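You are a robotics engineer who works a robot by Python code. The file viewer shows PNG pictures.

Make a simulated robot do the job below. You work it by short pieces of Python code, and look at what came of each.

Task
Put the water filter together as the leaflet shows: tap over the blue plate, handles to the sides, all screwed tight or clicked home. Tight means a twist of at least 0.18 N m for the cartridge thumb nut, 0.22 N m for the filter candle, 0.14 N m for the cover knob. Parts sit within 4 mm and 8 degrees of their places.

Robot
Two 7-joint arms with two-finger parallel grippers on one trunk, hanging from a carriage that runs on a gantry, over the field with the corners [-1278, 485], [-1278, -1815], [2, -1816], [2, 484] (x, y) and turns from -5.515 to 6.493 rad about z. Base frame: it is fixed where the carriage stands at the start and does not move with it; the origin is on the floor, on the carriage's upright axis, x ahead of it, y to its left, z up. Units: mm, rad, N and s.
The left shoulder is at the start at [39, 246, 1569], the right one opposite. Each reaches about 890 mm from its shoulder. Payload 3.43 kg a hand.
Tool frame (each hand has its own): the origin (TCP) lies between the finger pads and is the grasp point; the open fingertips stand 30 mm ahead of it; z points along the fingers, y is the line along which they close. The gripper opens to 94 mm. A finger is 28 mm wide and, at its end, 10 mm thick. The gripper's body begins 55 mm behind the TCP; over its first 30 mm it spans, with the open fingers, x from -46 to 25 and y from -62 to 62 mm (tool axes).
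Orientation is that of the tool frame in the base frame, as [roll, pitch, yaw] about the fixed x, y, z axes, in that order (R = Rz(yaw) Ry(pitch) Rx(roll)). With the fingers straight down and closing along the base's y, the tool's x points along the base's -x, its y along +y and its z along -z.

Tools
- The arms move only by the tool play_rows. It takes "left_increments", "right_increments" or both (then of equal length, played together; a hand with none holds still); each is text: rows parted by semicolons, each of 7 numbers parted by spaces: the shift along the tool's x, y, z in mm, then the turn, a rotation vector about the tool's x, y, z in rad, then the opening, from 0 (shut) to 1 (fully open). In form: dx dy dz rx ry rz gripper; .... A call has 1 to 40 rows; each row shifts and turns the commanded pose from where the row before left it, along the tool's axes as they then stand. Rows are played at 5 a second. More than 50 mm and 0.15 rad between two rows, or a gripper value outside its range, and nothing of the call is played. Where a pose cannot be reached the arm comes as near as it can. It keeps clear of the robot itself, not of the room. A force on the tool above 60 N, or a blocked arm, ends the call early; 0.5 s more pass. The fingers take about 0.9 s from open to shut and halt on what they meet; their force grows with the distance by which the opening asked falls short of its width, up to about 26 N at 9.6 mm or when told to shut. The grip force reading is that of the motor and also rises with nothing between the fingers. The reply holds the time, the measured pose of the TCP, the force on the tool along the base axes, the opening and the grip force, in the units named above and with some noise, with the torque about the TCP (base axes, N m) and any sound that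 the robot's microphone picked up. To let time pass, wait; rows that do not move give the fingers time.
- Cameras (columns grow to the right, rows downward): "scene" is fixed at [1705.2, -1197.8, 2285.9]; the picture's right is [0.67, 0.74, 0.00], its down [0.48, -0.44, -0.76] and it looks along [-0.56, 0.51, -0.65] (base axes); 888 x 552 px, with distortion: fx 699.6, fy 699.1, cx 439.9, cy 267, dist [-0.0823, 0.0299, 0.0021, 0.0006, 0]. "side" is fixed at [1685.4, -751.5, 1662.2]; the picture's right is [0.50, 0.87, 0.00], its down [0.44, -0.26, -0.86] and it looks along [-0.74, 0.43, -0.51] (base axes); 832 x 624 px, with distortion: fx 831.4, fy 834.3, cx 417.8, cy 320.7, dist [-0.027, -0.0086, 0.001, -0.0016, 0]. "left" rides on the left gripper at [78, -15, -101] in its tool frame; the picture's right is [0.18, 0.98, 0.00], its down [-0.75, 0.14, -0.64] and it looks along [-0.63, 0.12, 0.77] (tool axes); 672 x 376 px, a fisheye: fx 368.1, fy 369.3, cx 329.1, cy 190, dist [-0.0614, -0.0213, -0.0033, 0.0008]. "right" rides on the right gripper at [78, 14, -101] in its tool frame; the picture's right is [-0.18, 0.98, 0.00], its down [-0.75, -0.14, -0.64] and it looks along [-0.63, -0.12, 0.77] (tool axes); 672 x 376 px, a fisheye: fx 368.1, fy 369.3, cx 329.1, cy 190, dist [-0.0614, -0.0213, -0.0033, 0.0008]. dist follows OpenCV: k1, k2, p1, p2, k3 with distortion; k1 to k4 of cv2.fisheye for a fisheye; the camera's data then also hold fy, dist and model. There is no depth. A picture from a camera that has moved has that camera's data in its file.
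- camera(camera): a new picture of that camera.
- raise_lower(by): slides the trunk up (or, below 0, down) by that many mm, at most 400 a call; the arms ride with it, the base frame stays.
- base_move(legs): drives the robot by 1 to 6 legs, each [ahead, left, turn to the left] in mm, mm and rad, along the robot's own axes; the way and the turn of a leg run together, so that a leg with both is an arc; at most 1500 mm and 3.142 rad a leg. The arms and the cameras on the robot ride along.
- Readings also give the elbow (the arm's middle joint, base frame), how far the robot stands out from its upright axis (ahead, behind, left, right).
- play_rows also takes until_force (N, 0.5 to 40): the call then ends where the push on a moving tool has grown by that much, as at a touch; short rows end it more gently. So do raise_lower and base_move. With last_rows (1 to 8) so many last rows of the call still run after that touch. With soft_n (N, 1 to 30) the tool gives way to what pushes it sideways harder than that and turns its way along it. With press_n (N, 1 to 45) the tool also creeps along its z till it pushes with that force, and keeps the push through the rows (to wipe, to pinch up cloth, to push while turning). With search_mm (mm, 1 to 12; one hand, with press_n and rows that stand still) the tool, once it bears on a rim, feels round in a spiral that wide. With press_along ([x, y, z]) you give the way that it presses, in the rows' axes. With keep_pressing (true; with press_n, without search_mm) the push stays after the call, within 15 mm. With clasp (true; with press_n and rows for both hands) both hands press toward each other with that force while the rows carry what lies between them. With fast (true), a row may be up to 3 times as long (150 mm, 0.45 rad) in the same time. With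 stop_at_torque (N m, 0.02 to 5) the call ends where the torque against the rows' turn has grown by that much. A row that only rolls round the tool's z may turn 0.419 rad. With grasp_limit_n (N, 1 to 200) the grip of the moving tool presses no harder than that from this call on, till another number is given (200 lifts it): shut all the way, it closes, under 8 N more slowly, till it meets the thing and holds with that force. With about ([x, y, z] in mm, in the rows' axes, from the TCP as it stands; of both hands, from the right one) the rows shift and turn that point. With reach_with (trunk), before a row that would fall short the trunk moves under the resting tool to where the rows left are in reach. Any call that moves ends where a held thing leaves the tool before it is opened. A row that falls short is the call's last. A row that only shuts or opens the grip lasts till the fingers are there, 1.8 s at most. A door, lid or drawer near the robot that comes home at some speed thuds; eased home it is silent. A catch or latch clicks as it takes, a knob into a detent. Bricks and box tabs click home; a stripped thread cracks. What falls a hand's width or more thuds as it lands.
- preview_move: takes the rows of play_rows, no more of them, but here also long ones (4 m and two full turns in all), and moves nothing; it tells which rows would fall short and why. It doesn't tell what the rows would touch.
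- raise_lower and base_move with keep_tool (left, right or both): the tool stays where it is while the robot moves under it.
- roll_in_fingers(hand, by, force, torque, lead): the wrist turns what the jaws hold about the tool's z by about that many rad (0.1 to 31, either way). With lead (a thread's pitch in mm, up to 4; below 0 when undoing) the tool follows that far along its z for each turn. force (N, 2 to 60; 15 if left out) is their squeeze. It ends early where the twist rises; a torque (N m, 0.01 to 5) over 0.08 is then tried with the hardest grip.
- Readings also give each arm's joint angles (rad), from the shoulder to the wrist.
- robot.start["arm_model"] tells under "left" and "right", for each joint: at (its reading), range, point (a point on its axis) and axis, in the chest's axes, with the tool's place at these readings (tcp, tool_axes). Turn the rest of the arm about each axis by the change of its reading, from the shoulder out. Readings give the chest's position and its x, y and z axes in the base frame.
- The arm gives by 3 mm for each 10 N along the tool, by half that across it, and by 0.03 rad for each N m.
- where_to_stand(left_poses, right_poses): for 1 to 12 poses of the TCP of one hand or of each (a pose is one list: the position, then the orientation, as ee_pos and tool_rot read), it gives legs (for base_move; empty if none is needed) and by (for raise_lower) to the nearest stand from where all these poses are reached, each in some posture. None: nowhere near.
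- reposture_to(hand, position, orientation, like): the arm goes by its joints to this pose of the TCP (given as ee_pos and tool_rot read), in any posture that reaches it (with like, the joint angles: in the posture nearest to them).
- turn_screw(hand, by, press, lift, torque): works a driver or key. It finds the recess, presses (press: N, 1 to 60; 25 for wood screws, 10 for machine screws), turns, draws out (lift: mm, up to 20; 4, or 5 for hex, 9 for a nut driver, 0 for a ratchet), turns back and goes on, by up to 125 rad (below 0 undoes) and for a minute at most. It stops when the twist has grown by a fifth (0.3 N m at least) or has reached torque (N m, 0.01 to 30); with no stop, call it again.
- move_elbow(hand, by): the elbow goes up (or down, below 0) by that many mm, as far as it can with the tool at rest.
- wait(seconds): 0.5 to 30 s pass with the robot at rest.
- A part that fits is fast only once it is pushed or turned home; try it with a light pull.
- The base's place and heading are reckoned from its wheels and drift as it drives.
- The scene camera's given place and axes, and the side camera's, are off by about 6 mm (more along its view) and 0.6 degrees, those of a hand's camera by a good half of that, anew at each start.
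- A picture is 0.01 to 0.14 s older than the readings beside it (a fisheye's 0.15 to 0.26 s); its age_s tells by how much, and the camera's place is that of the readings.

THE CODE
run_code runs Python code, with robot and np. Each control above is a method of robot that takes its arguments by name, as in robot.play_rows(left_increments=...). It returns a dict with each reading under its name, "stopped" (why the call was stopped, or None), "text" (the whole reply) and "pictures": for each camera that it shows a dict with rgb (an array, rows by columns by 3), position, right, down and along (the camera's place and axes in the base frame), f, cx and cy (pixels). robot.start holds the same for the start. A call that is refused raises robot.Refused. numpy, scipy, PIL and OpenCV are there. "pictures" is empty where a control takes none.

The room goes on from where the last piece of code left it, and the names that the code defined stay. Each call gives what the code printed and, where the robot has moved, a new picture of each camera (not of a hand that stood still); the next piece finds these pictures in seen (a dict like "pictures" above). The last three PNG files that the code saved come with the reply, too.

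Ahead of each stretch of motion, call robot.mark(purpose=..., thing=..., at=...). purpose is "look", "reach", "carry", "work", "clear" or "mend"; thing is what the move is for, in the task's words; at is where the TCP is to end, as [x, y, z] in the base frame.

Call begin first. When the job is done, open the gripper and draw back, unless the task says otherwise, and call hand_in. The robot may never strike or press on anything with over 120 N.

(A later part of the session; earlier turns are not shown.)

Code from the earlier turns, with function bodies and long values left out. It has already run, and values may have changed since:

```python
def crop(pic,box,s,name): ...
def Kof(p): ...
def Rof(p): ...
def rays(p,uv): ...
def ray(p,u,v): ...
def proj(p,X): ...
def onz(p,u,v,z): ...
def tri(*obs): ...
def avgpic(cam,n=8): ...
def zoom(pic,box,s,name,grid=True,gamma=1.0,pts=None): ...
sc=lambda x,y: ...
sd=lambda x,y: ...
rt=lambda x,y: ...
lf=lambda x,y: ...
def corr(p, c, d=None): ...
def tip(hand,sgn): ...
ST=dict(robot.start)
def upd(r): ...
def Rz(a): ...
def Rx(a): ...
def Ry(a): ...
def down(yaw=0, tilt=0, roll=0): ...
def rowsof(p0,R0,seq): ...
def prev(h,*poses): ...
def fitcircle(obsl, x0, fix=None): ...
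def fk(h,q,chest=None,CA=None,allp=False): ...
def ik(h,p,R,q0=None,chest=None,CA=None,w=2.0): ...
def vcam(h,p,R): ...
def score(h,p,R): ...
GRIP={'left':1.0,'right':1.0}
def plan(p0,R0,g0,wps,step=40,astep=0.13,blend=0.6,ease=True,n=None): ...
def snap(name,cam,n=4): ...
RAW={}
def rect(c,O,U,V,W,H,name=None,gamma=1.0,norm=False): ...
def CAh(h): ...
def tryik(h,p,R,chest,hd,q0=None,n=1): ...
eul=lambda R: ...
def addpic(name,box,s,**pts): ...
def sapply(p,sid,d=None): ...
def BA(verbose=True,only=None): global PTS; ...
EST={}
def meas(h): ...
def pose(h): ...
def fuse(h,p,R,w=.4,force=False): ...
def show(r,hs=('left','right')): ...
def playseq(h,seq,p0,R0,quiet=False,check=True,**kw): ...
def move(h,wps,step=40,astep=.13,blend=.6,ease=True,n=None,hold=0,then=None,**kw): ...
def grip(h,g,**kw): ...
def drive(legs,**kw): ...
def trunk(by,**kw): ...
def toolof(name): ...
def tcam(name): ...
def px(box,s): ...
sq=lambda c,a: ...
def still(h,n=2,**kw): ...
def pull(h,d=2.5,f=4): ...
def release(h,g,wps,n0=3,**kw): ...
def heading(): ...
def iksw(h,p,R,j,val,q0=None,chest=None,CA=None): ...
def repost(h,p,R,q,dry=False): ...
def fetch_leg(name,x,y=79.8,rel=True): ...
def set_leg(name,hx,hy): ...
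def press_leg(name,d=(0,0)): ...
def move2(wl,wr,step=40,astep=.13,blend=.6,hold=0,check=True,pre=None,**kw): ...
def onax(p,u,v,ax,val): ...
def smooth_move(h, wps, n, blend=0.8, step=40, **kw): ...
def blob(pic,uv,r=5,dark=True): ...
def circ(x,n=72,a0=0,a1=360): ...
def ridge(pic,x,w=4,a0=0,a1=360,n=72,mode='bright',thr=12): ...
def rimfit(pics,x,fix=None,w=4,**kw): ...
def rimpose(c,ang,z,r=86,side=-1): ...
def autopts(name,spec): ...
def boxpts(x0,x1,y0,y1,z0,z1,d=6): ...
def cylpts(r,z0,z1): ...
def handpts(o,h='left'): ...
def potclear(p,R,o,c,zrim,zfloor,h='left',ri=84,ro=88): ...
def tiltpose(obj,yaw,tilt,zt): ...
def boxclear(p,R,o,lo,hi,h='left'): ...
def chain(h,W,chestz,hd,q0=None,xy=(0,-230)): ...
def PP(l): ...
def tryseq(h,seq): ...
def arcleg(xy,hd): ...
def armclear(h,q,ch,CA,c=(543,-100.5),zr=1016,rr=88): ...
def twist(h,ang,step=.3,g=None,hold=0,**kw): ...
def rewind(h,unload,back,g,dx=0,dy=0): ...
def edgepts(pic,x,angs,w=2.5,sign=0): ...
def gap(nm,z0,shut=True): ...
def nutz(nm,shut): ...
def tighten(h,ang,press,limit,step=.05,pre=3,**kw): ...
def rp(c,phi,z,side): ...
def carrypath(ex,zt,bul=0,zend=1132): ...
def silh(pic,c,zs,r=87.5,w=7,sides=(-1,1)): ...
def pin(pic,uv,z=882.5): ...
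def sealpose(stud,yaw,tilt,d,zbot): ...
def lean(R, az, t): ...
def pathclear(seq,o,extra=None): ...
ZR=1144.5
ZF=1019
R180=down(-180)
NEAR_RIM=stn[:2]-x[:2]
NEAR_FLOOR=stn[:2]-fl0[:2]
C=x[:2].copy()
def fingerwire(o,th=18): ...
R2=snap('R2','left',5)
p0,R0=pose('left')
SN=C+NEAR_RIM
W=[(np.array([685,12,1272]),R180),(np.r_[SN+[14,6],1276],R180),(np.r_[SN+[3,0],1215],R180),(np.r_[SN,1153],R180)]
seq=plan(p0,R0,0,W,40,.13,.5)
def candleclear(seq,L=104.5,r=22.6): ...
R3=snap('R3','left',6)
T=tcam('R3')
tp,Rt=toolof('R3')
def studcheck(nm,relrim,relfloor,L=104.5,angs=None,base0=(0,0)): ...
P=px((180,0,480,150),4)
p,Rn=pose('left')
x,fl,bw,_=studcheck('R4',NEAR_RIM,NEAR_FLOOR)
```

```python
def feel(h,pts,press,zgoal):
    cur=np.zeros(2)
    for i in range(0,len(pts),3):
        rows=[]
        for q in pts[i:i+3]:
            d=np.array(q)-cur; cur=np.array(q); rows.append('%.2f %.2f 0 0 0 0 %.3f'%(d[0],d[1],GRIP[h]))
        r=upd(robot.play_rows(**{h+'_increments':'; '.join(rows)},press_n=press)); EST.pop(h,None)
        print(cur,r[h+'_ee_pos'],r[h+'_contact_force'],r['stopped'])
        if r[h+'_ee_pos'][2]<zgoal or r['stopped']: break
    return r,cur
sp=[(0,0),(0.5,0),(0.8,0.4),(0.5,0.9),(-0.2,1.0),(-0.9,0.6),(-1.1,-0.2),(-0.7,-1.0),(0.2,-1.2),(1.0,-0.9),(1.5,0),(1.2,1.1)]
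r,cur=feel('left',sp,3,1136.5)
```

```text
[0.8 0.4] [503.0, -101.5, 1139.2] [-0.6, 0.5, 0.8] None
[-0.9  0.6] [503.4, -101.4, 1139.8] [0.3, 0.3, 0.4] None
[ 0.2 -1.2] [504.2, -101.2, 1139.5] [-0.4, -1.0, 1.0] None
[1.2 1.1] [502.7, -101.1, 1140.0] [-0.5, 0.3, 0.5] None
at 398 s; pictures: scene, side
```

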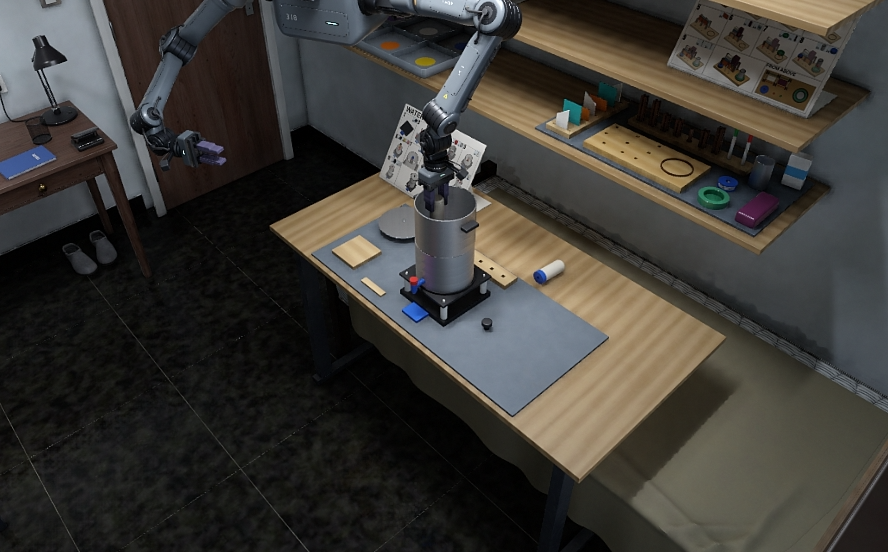

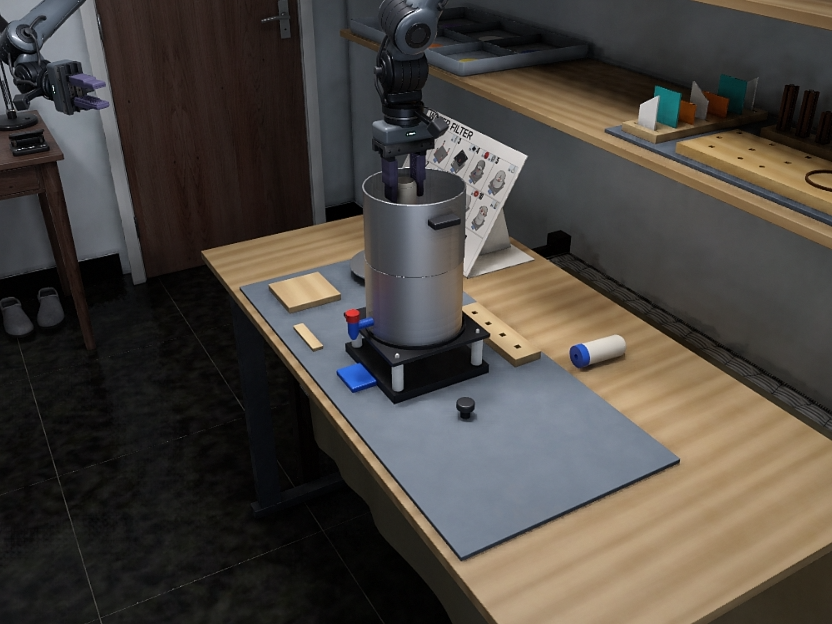

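```python
R5=snap('R5','left',8); x,fl,bw,_=studcheck('R5',NEAR_RIM,NEAR_FLOOR); T=tcam('R5'); tp,Rt=toolof('R5')
zoom(R5,(280,25,385,130),9,'a.png',gamma=.6,pts=np.r_[proj(T,circ([0,0,103.2,22.6],60)),proj(R5,circ([*(x[:2]+NEAR_RIM),x[2]-125.5,17.6],60))])
zoom(R2,(280,25,385,130),9,'b.png',gamma=.6,pts=np.r_[proj(T,circ([0,0,103.2,22.6],60))])
# stud relative to rim from all earlier pictures
for nm,P_,uv,dz in (('Q13',px((210,0,460,130),4.5),(515,358),106.5),('Q10',px((250,50,410,200),6),(492,293),106.5)):
    pic=corr(RAW[nm],'left'); xx=rimfit([pic],[C[0],C[1],ZR,86],fix={3:86},w=6,mode='bright')
    for d_ in (105,106.5,108): print(nm,d_,onz(pic,*P_(*uv),xx[2]-d_)[:2]-xx[:2])
pic=corr(RAW['Q13'],'left'); xx=rimfit([pic],[C[0],C[1],ZR,86],fix={3:86},w=6,mode='bright')
sc_,e=fitcircle([(pic,edgepts(pic,[503,-101,xx[2]-122,17.6],np.arange(90,271,10),2))],[503,-101,1022,17.6],fix={2:xx[2]-122}); print('seal',sc_,sc_[:2]-xx[:2],e)
```

```text
rim [ 542.7 -102.8 1145.9   86. ] n [21] med 0.05
base tool [-0.6 -0.5] 0.37 world [ 503.7 -101.3 1035.8] | stud by rim [ 502.7 -102.1] by floor [ 502.7 -102.2] 0.48
rim [ 543.  -101.8 1144.8   86. ] n [33] med 0.13
Q13 105 [-39.3   0.8]
Q13 106.5 [-40.    0.7]
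Q13 108 [-40.6   0.6]
rim [ 541.4 -104.8 1143.7   86. ] n [24] med 0.22
Q10 105 [-38.1   1.1]
Q10 106.5 [-38.9   1. ]
Q10 108 [-39.7   0.8]
rim [ 543.  -101.8 1144.8   86. ] n [33] med 0.13
seal [ 503.  -101.  1022.8   16.5] [-40.    0.8] 0.17404659398517075
at 398 s; pictures: a.png, b.png
```

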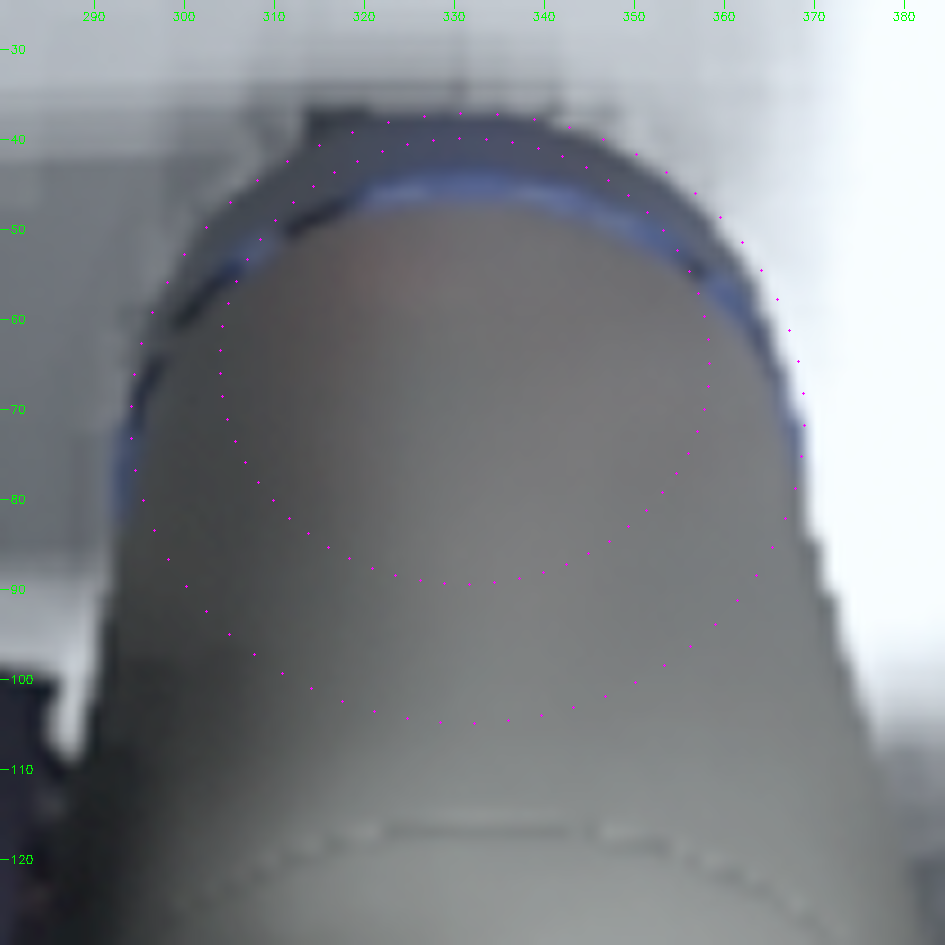

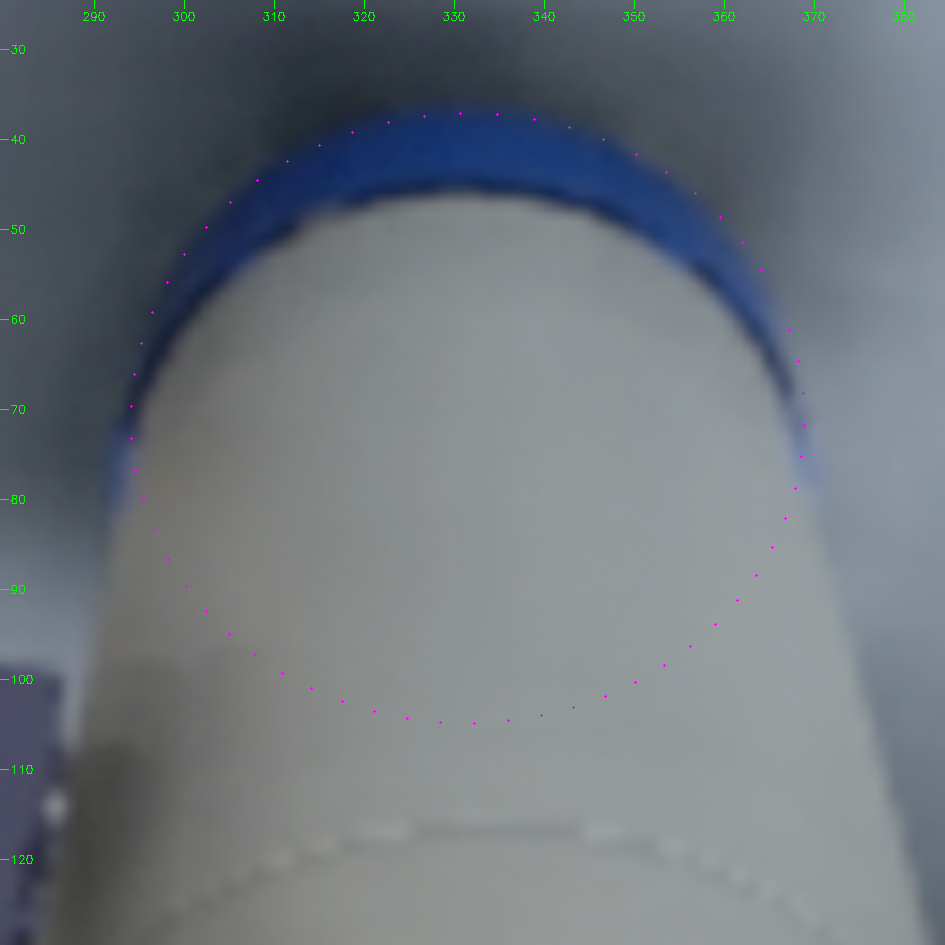

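```python
sp=[(-0.5,0.2),(-1.0,0.3),(-1.4,0.3),(-1.8,0.3),(-2.2,0.3),(-2.6,0.3)]
r,cur=feel('left',sp,3,1137.3)
R6=snap('R6','left',8); x,fl,bw,_=studcheck('R6',NEAR_RIM,NEAR_FLOOR); print('base above floor',bw[2]+1.3-(x[2]-126))
```

```text
[-1.4  0.3] [503.6, -102.6, 1140.1] [-0.3, 0.2, 0.2] None
[-2.6  0.3] [502.8, -103.5, 1141.4] [1.8, -0.5, -0.5] None
rim [ 540.9 -102.  1145.8   86. ] n [24] med 0.21
base tool [-0.6 -0.5] 0.31 world [ 501.4 -102.7 1035.8] | stud by rim [ 500.9 -101.4] by floor [ 500.3 -101.4] 0.16
base above floor 17.287390585359617
at 400 s; pictures: scene, side
```

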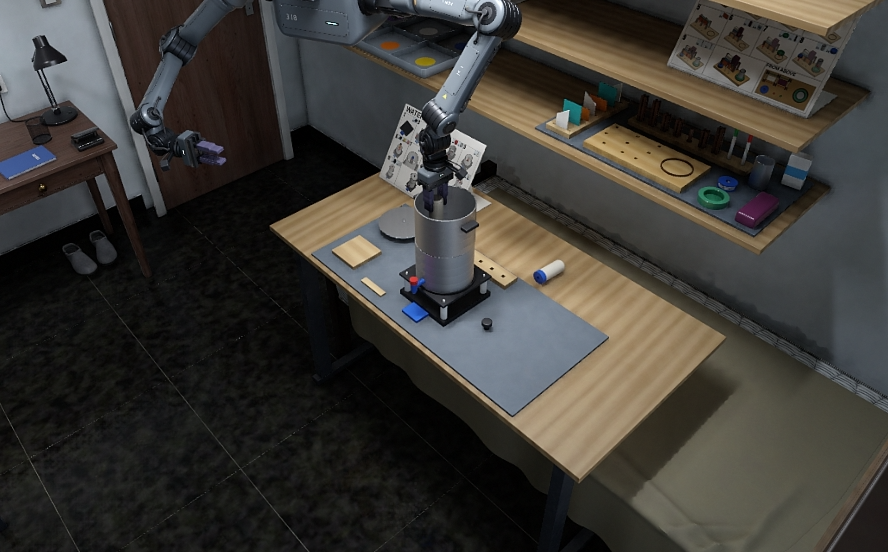

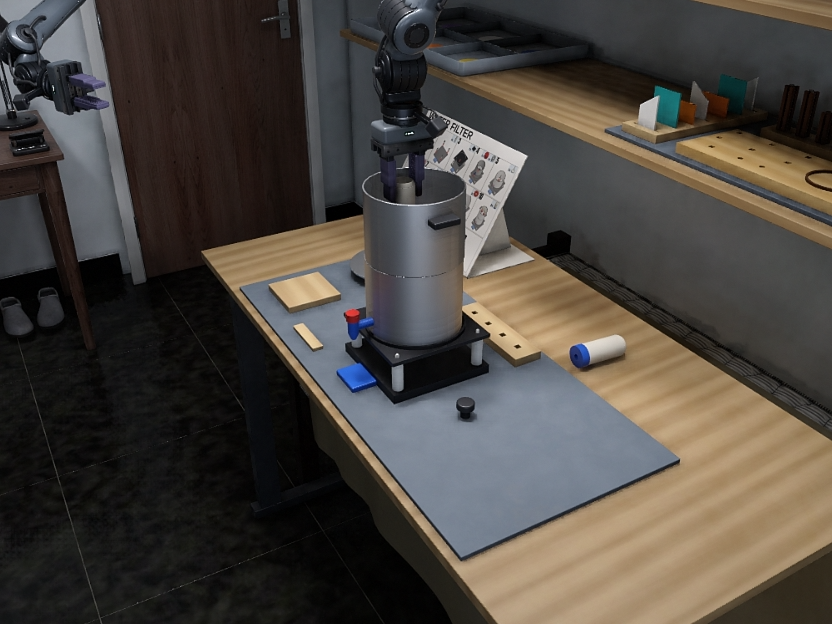

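```python
print(pose('left'))
print(NEAR_RIM,NEAR_FLOOR,C,ZR,ZF)
```

```text
(array([ 502.8, -103.5, 1141.4]), array([[ 1.,  0.,  0.],
       [ 0., -1., -0.],
       [ 0.,  0., -1.]]))
[-40.    0.7] [-40.    0.5] [ 543.  -101.8] 1144.5 1019
at 400 s; pictures: none, as the robot has not moved
```

```python
snap('S0','left',3)
x,fl,bw,pic=studcheck('S0',NEAR_RIM,NEAR_FLOOR,L=103.2)
print(x,fl)
zoom(pic,(130,20,560,376),2.5,'a.png')
ps=robot.camera(camera='side')['pictures']['side']
zoom(ps,(200,60,620,480),2,'b.png')
```

```text
rim [ 540.9 -102.1 1145.8   86. ] n [24] med 0.24
base tool [-0.4 -0.6] 0.34 world [ 501.6 -102.6 1037.1] | stud by rim [ 500.9 -101.4] by floor [ 500.3 -101.4] 0.16
[ 540.9 -102.1 1145.8   86. ] [ 540.3 -101.9 1019.8   84.9]
at 400 s; pictures: a.png, b.png
```

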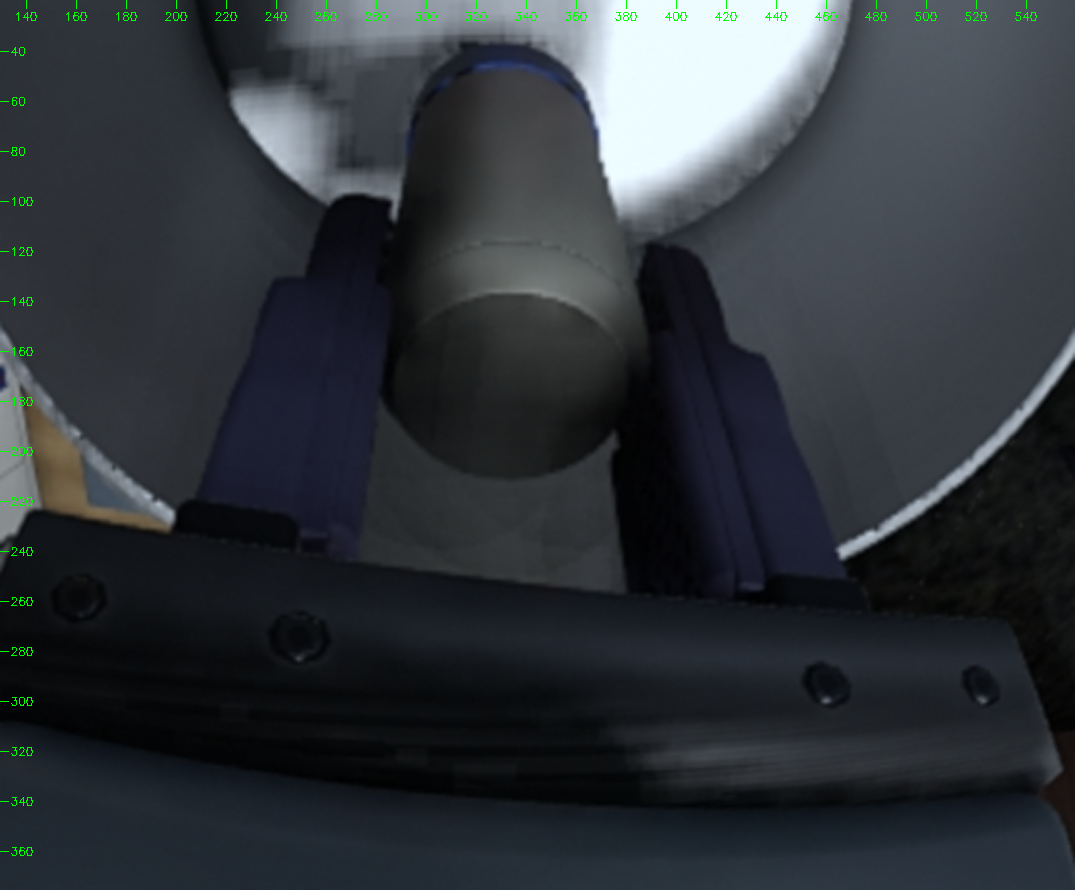

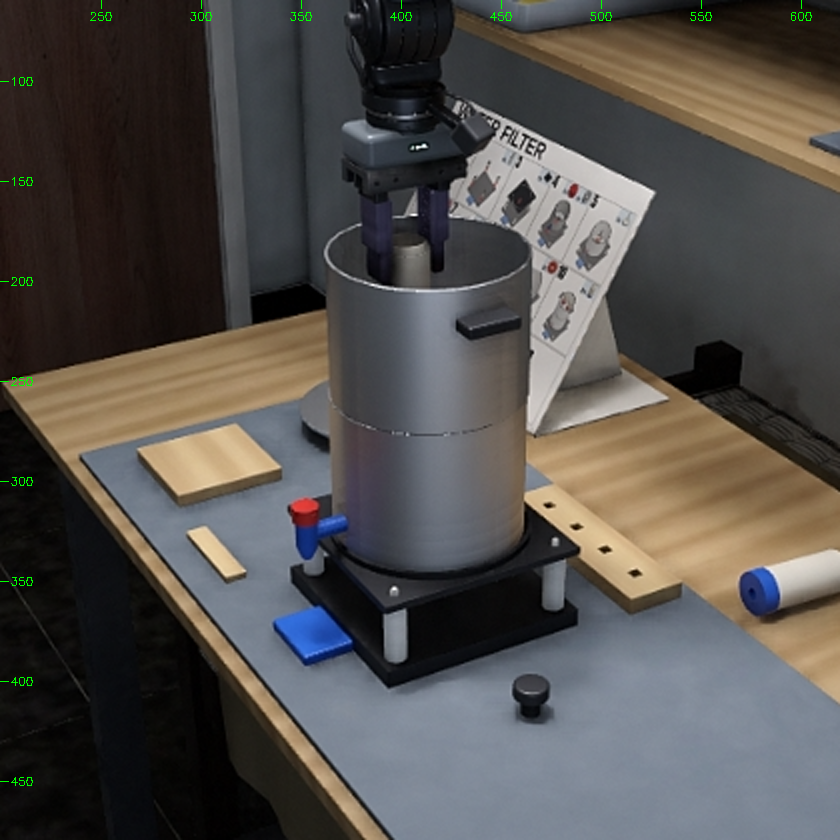

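```python
robot.mark(purpose='work',thing='filter candle',at=[501,-102,1130])
g=GRIP['left']
rows=['-0.5 -0.6 0 0 0 0.05 %.3f'%g,'-0.5 -0.6 0 0 0 0.1 %.3f'%g]+['0 0 0 0 0 0.2 %.3f'%g]*7
r=upd(robot.play_rows(left_increments='; '.join(rows),press_n=4,stop_at_torque=0.15)); EST.pop('left',None)
print(r['text'])
```

```text
time_s: 402.2
left_ee_pos: [500.6, -100.5, 1132.7]
left_tool_rot: [3.141, -0.004, -1.556]
left_contact_force: [-0.8, 0.3, -3.1]
left_wrist_torque: [0.01, 0.24, 0.0]
left_opening: 41.4
left_finger_force: 26.1
left_joint angles: [-1.161, 2.145, -0.096, 2.059, -0.253, -0.253, -1.318]
left_elbow: [572.3, -42.8, 1665.7]
right_ee_pos: [-9.3, -504.7, 1226.9]
right_tool_rot: [-1.576, -0.001, -1.151]
right_contact_force: [-0.3, -0.4, -0.2]
right_wrist_torque: [0.01, -0.02, 0.01]
right_opening: 27.8
right_finger_force: 0.1
right_joint angles: [0.326, 0.831, -0.71, 1.381, -1.051, 0.937, -1.489]
right_elbow: [-385.2, -384.8, 1403.5]
left joints allow a turn about the tool's z of: [1.571, -4.363]
trunk travel left (down, up): [-779.0, 2.0]
robot x, y, heading: [1.7, -57.6, -1.147]
stands out: [505.0, 94.0, 613.0, 563.0]
chest position: [-0.2, -60.4, 1626.5]
chest axes: [[0.408, -0.913, -0.0001], [0.913, 0.408, -0.0002], [0.0002, 0.0, 1.0]]
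stops so far: 1, the hardest at 68 N
at 402 s; pictures: scene, left, side
```

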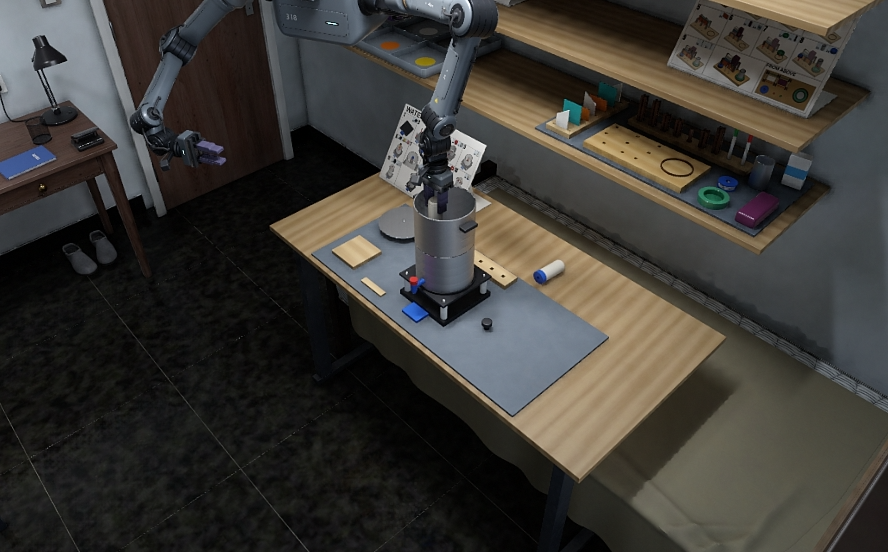

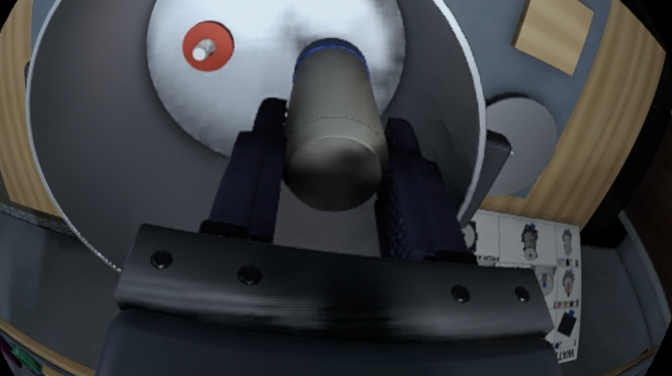

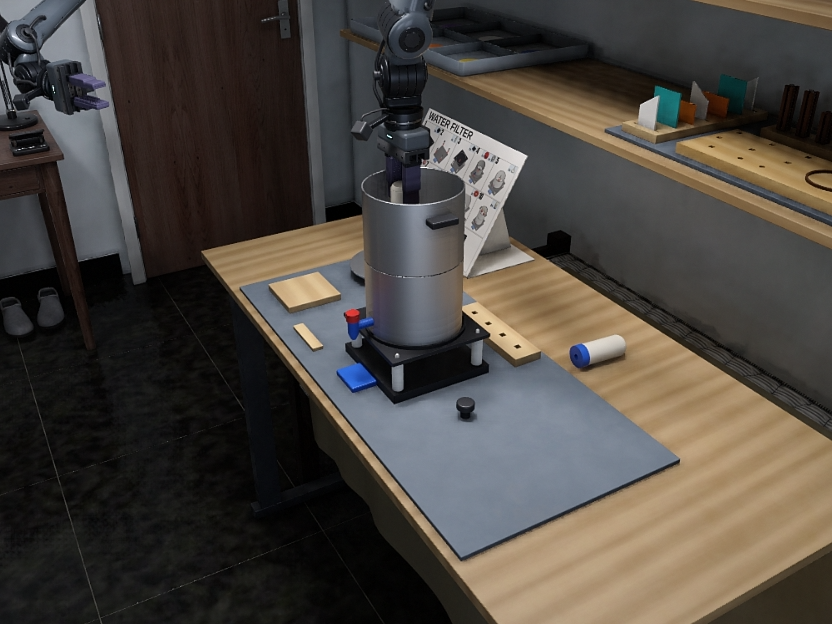

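```python
robot.mark(purpose='work',thing='filter candle',at=[501,-101,1127])
r=twist('left',1.4,.28,press_n=8,stop_at_torque=0.12)
print(r['left_joint angles'],r['left_wrist_torque'])
snap('S1','left',3)
pic=corr(RAW['S1'],'left')
x=rimfit([pic],[C[0],C[1],ZR,86],fix={3:86},w=6,mode='bright')
print(toolof('S1')[0])
zoom(pic,(130,0,560,376),2.5,'a.png',gamma=.7)
```

```text
t 403.1 stopped: None
  left [500.6, -100.4, 1132.6] ytr [66.3 -0.2  0.1] F [-0.9, -0.2, 4.1] T [0.16, 0.15, 0.06] open 41.4 grip 25.7 q [-1.17, 2.19, -0.13, 2.06, -0.2, -0.25, -1.72]
  > left hand out of reach, approached as far as the arm can: row 2 (row 2: joint 1 at its end (1 is at the shoulder); short by 0.0 mm and 0.192 rad)
  allow [1.047, -4.887]
[-1.171, 2.194, -0.126, 2.059, -0.202, -0.248, -1.723] [0.16, 0.15, 0.06]
rim [ 542.  -104.4 1142.9   86. ] n [21] med 0.03
[ 500.3  -99.2 1130.5]
at 403 s; pictures: scene, left, side, a.png
```

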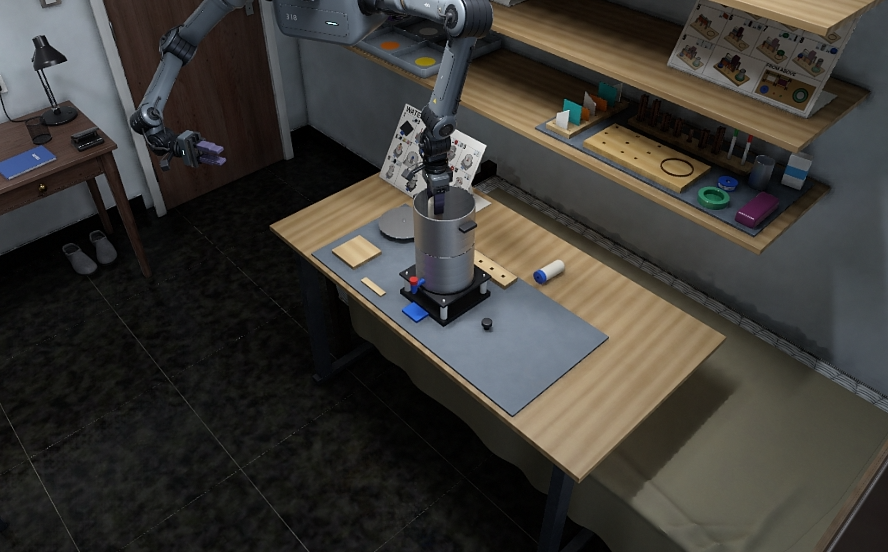

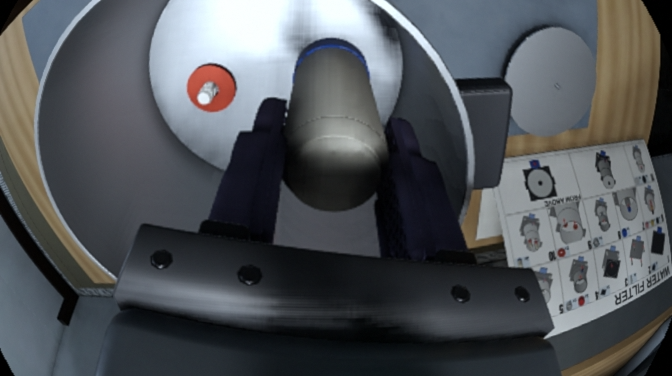

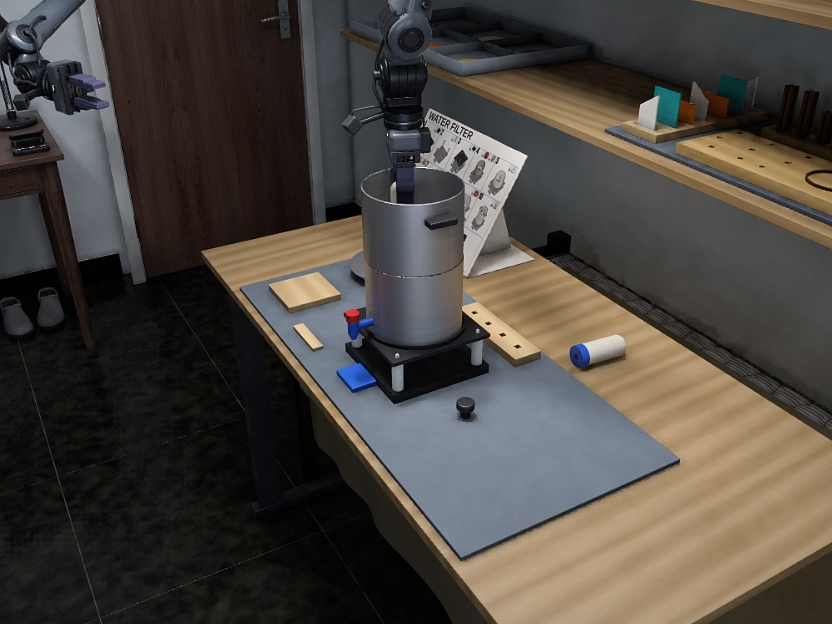

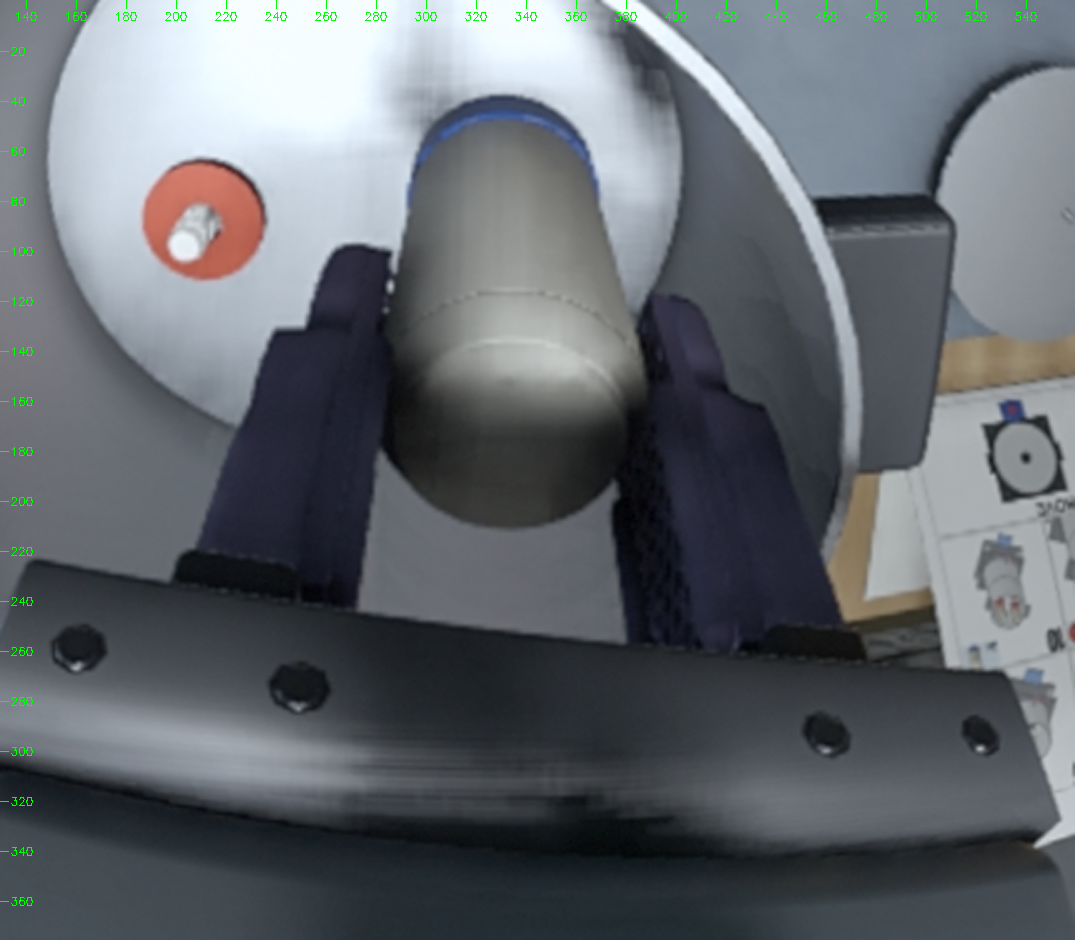

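```python
g=.51
rows=['0 0 0 0 0 -0.41 %.3f'%g]*11+['0 0 0 0 0 0.3 %.3f'%g]*14
r=robot.preview_move(left_increments='; '.join(rows)); print(r['text'])
am=robot.start['arm_model']['left']
print([ (j['range']) for j in am['joints']] if isinstance(am,dict) and 'joints' in am else am)
```

```text
every row is in reach
{'at': [0.32358, -0.10524, -0.34453, 1.49173, 0.05288, -1.83155, 0.30823], 'range': [[-1.15192, 2.96706], [-0.40143, 2.56563], [-2.56563, 2.56563], [0.03491, 2.51327], [-1.46608, 1.46608], [-2.00713, 2.00713], [-3.00197, 3.00197]], 'point': [[40.0, 173.2, 0.0], [40.0, 246.2, 0.0], [72.1, 235.5, -95.8], [174.7, 200.1, -309.0], [438.1, 100.5, -266.3], [510.0, 77.6, -246.2], [510.0, 77.6, -301.2]], 'axis': [[0.0, -1.0, 0.0], [0.9481, 0.0, 0.318], [-0.3163, 0.1051, 0.9428], [-0.3517, -0.936, -0.0136], [-0.2457, 0.0782, 0.9662], [-0.3034, -0.9529, 0.0], [0.0, 0.0, 1.0]], 'slides': [False, False, False, False, False, False, False], 'tcp': [510.0, 77.6, -436.2], 'tool_axes': [[-1.0, 0.0, 0.0], [0.0, 1.0, 0.0], [0.0, 0.0, -1.0]]}
at 403 s; pictures: scene, side
```

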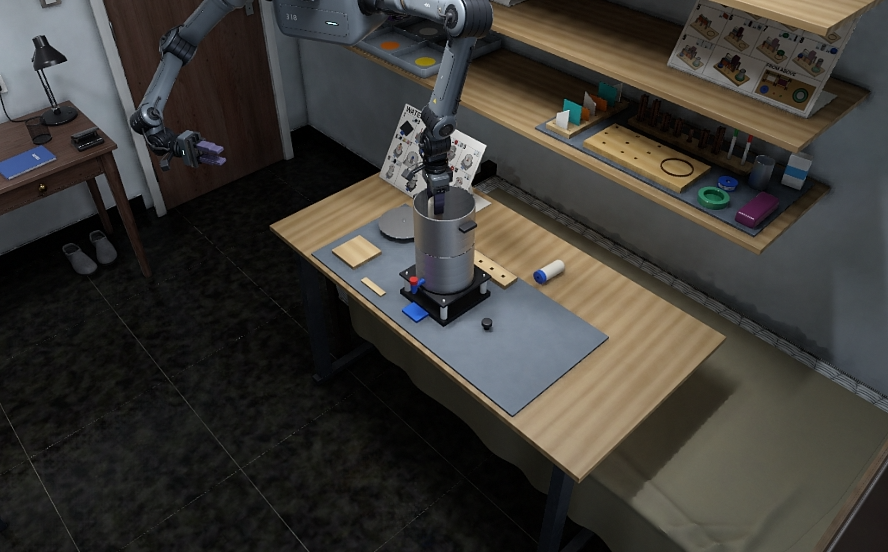

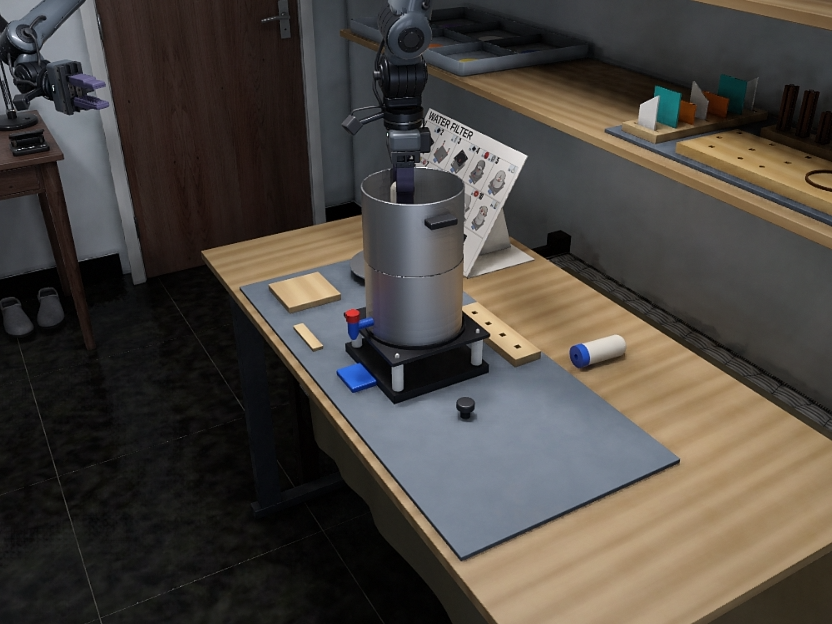

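```python
r=rewind('left',2.0,4.5,.51)
print(r["left joints allow a turn about the tool's z of"])
snap('S2','left',3)
pic=corr(RAW['S2'],'left'); T=tcam('S2')
x=rimfit([pic],[C[0],C[1],ZR,86],fix={3:86},w=6,mode='bright')
print(toolof('S2')[0])
zoom(pic,(130,0,560,376),2.5,'a.png',gamma=.7)
```

```text
t 406.5 stopped: None
  left [500.4, -102.1, 1129.6] ytr [-35.7   0.3   0.1] F [0.6, -0.2, -0.1] T [0.0, -0.05, 0.0] open 48.3 grip 0.0 q [-1.18, 1.91, 0.09, 2.05, -0.48, -0.3, 2.63]
[5.76, -0.349]
rim [ 544.5 -100.9 1137.7   86. ] n [12] med 0.45
[ 501.5 -100.9 1129.3]
at 406 s; pictures: scene, left, side, a.png
```

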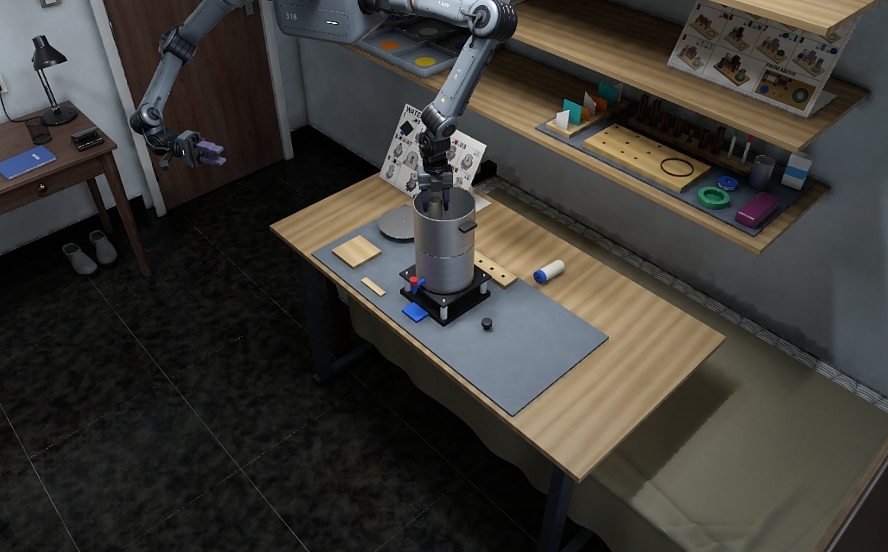

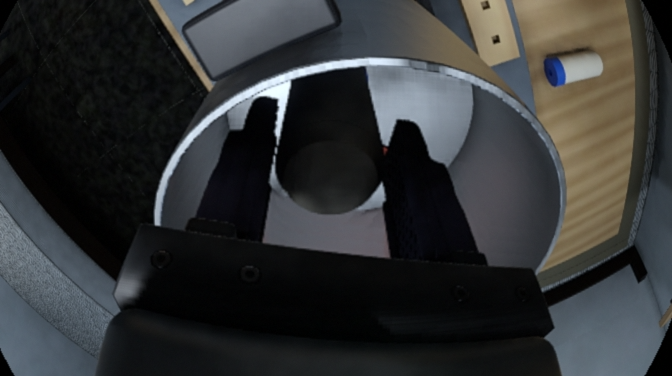

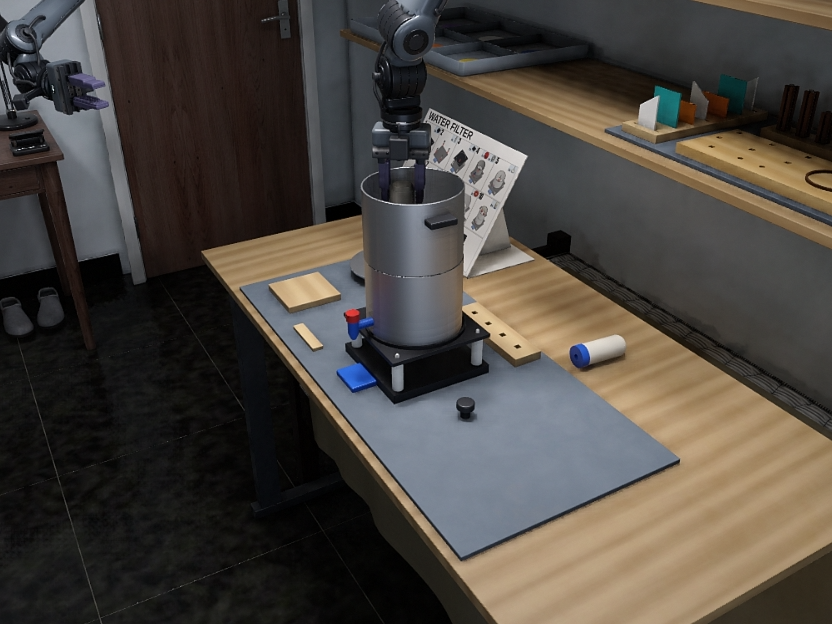

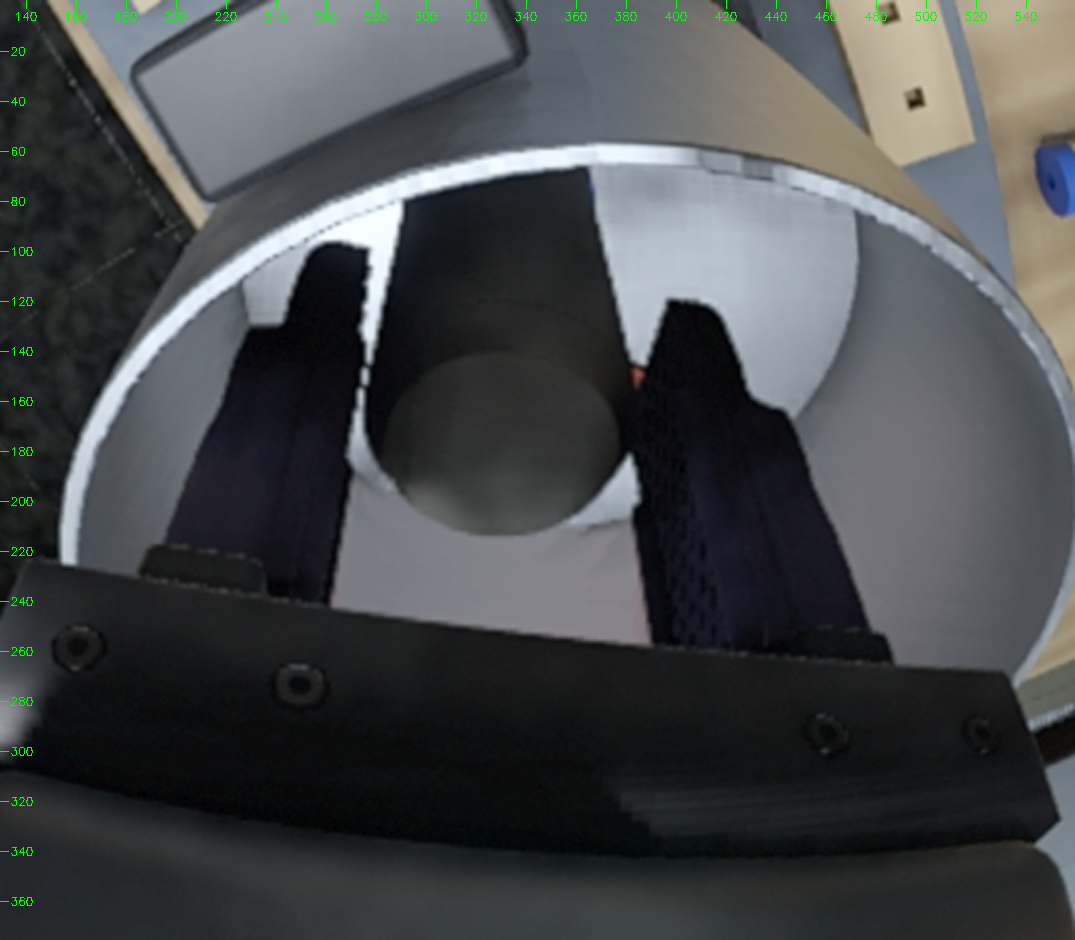

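```python
r=upd(robot.play_rows(left_increments='0 -1 0 0 0 0 0.51; 0 0 0 0 0 0 0')); GRIP['left']=0; EST.pop('left',None); show(r,('left',))
r=twist('left',4.1,.3,press_n=8,stop_at_torque=0.12)
```

```text
t 407.9 stopped: None
  left [500.0, -102.4, 1129.8] ytr [-35.8   0.3   0.1] F [-0.1, 0.3, -0.6] T [-0.02, -0.03, 0.03] open 41.0 grip 26.0 q [-1.18, 1.92, 0.1, 2.05, -0.48, -0.3, 2.63]
t 408.7 stopped: None
  left [500.4, -102.0, 1129.7] ytr [-53.7   0.4  -0. ] F [-2.1, -1.8, 3.6] T [0.05, -0.03, 0.01] open 41.0 grip 25.5 q [-1.16, 1.95, 0.05, 2.05, -0.44, -0.29, 2.34]
  > left hand out of reach, approached as far as the arm can: row 2 (row 2: joint 1 at its end (1 is at the shoulder); short by 0.0 mm and 0.279 rad)
  allow [0.0, 0.0]
at 409 s; pictures: scene, left, side
```

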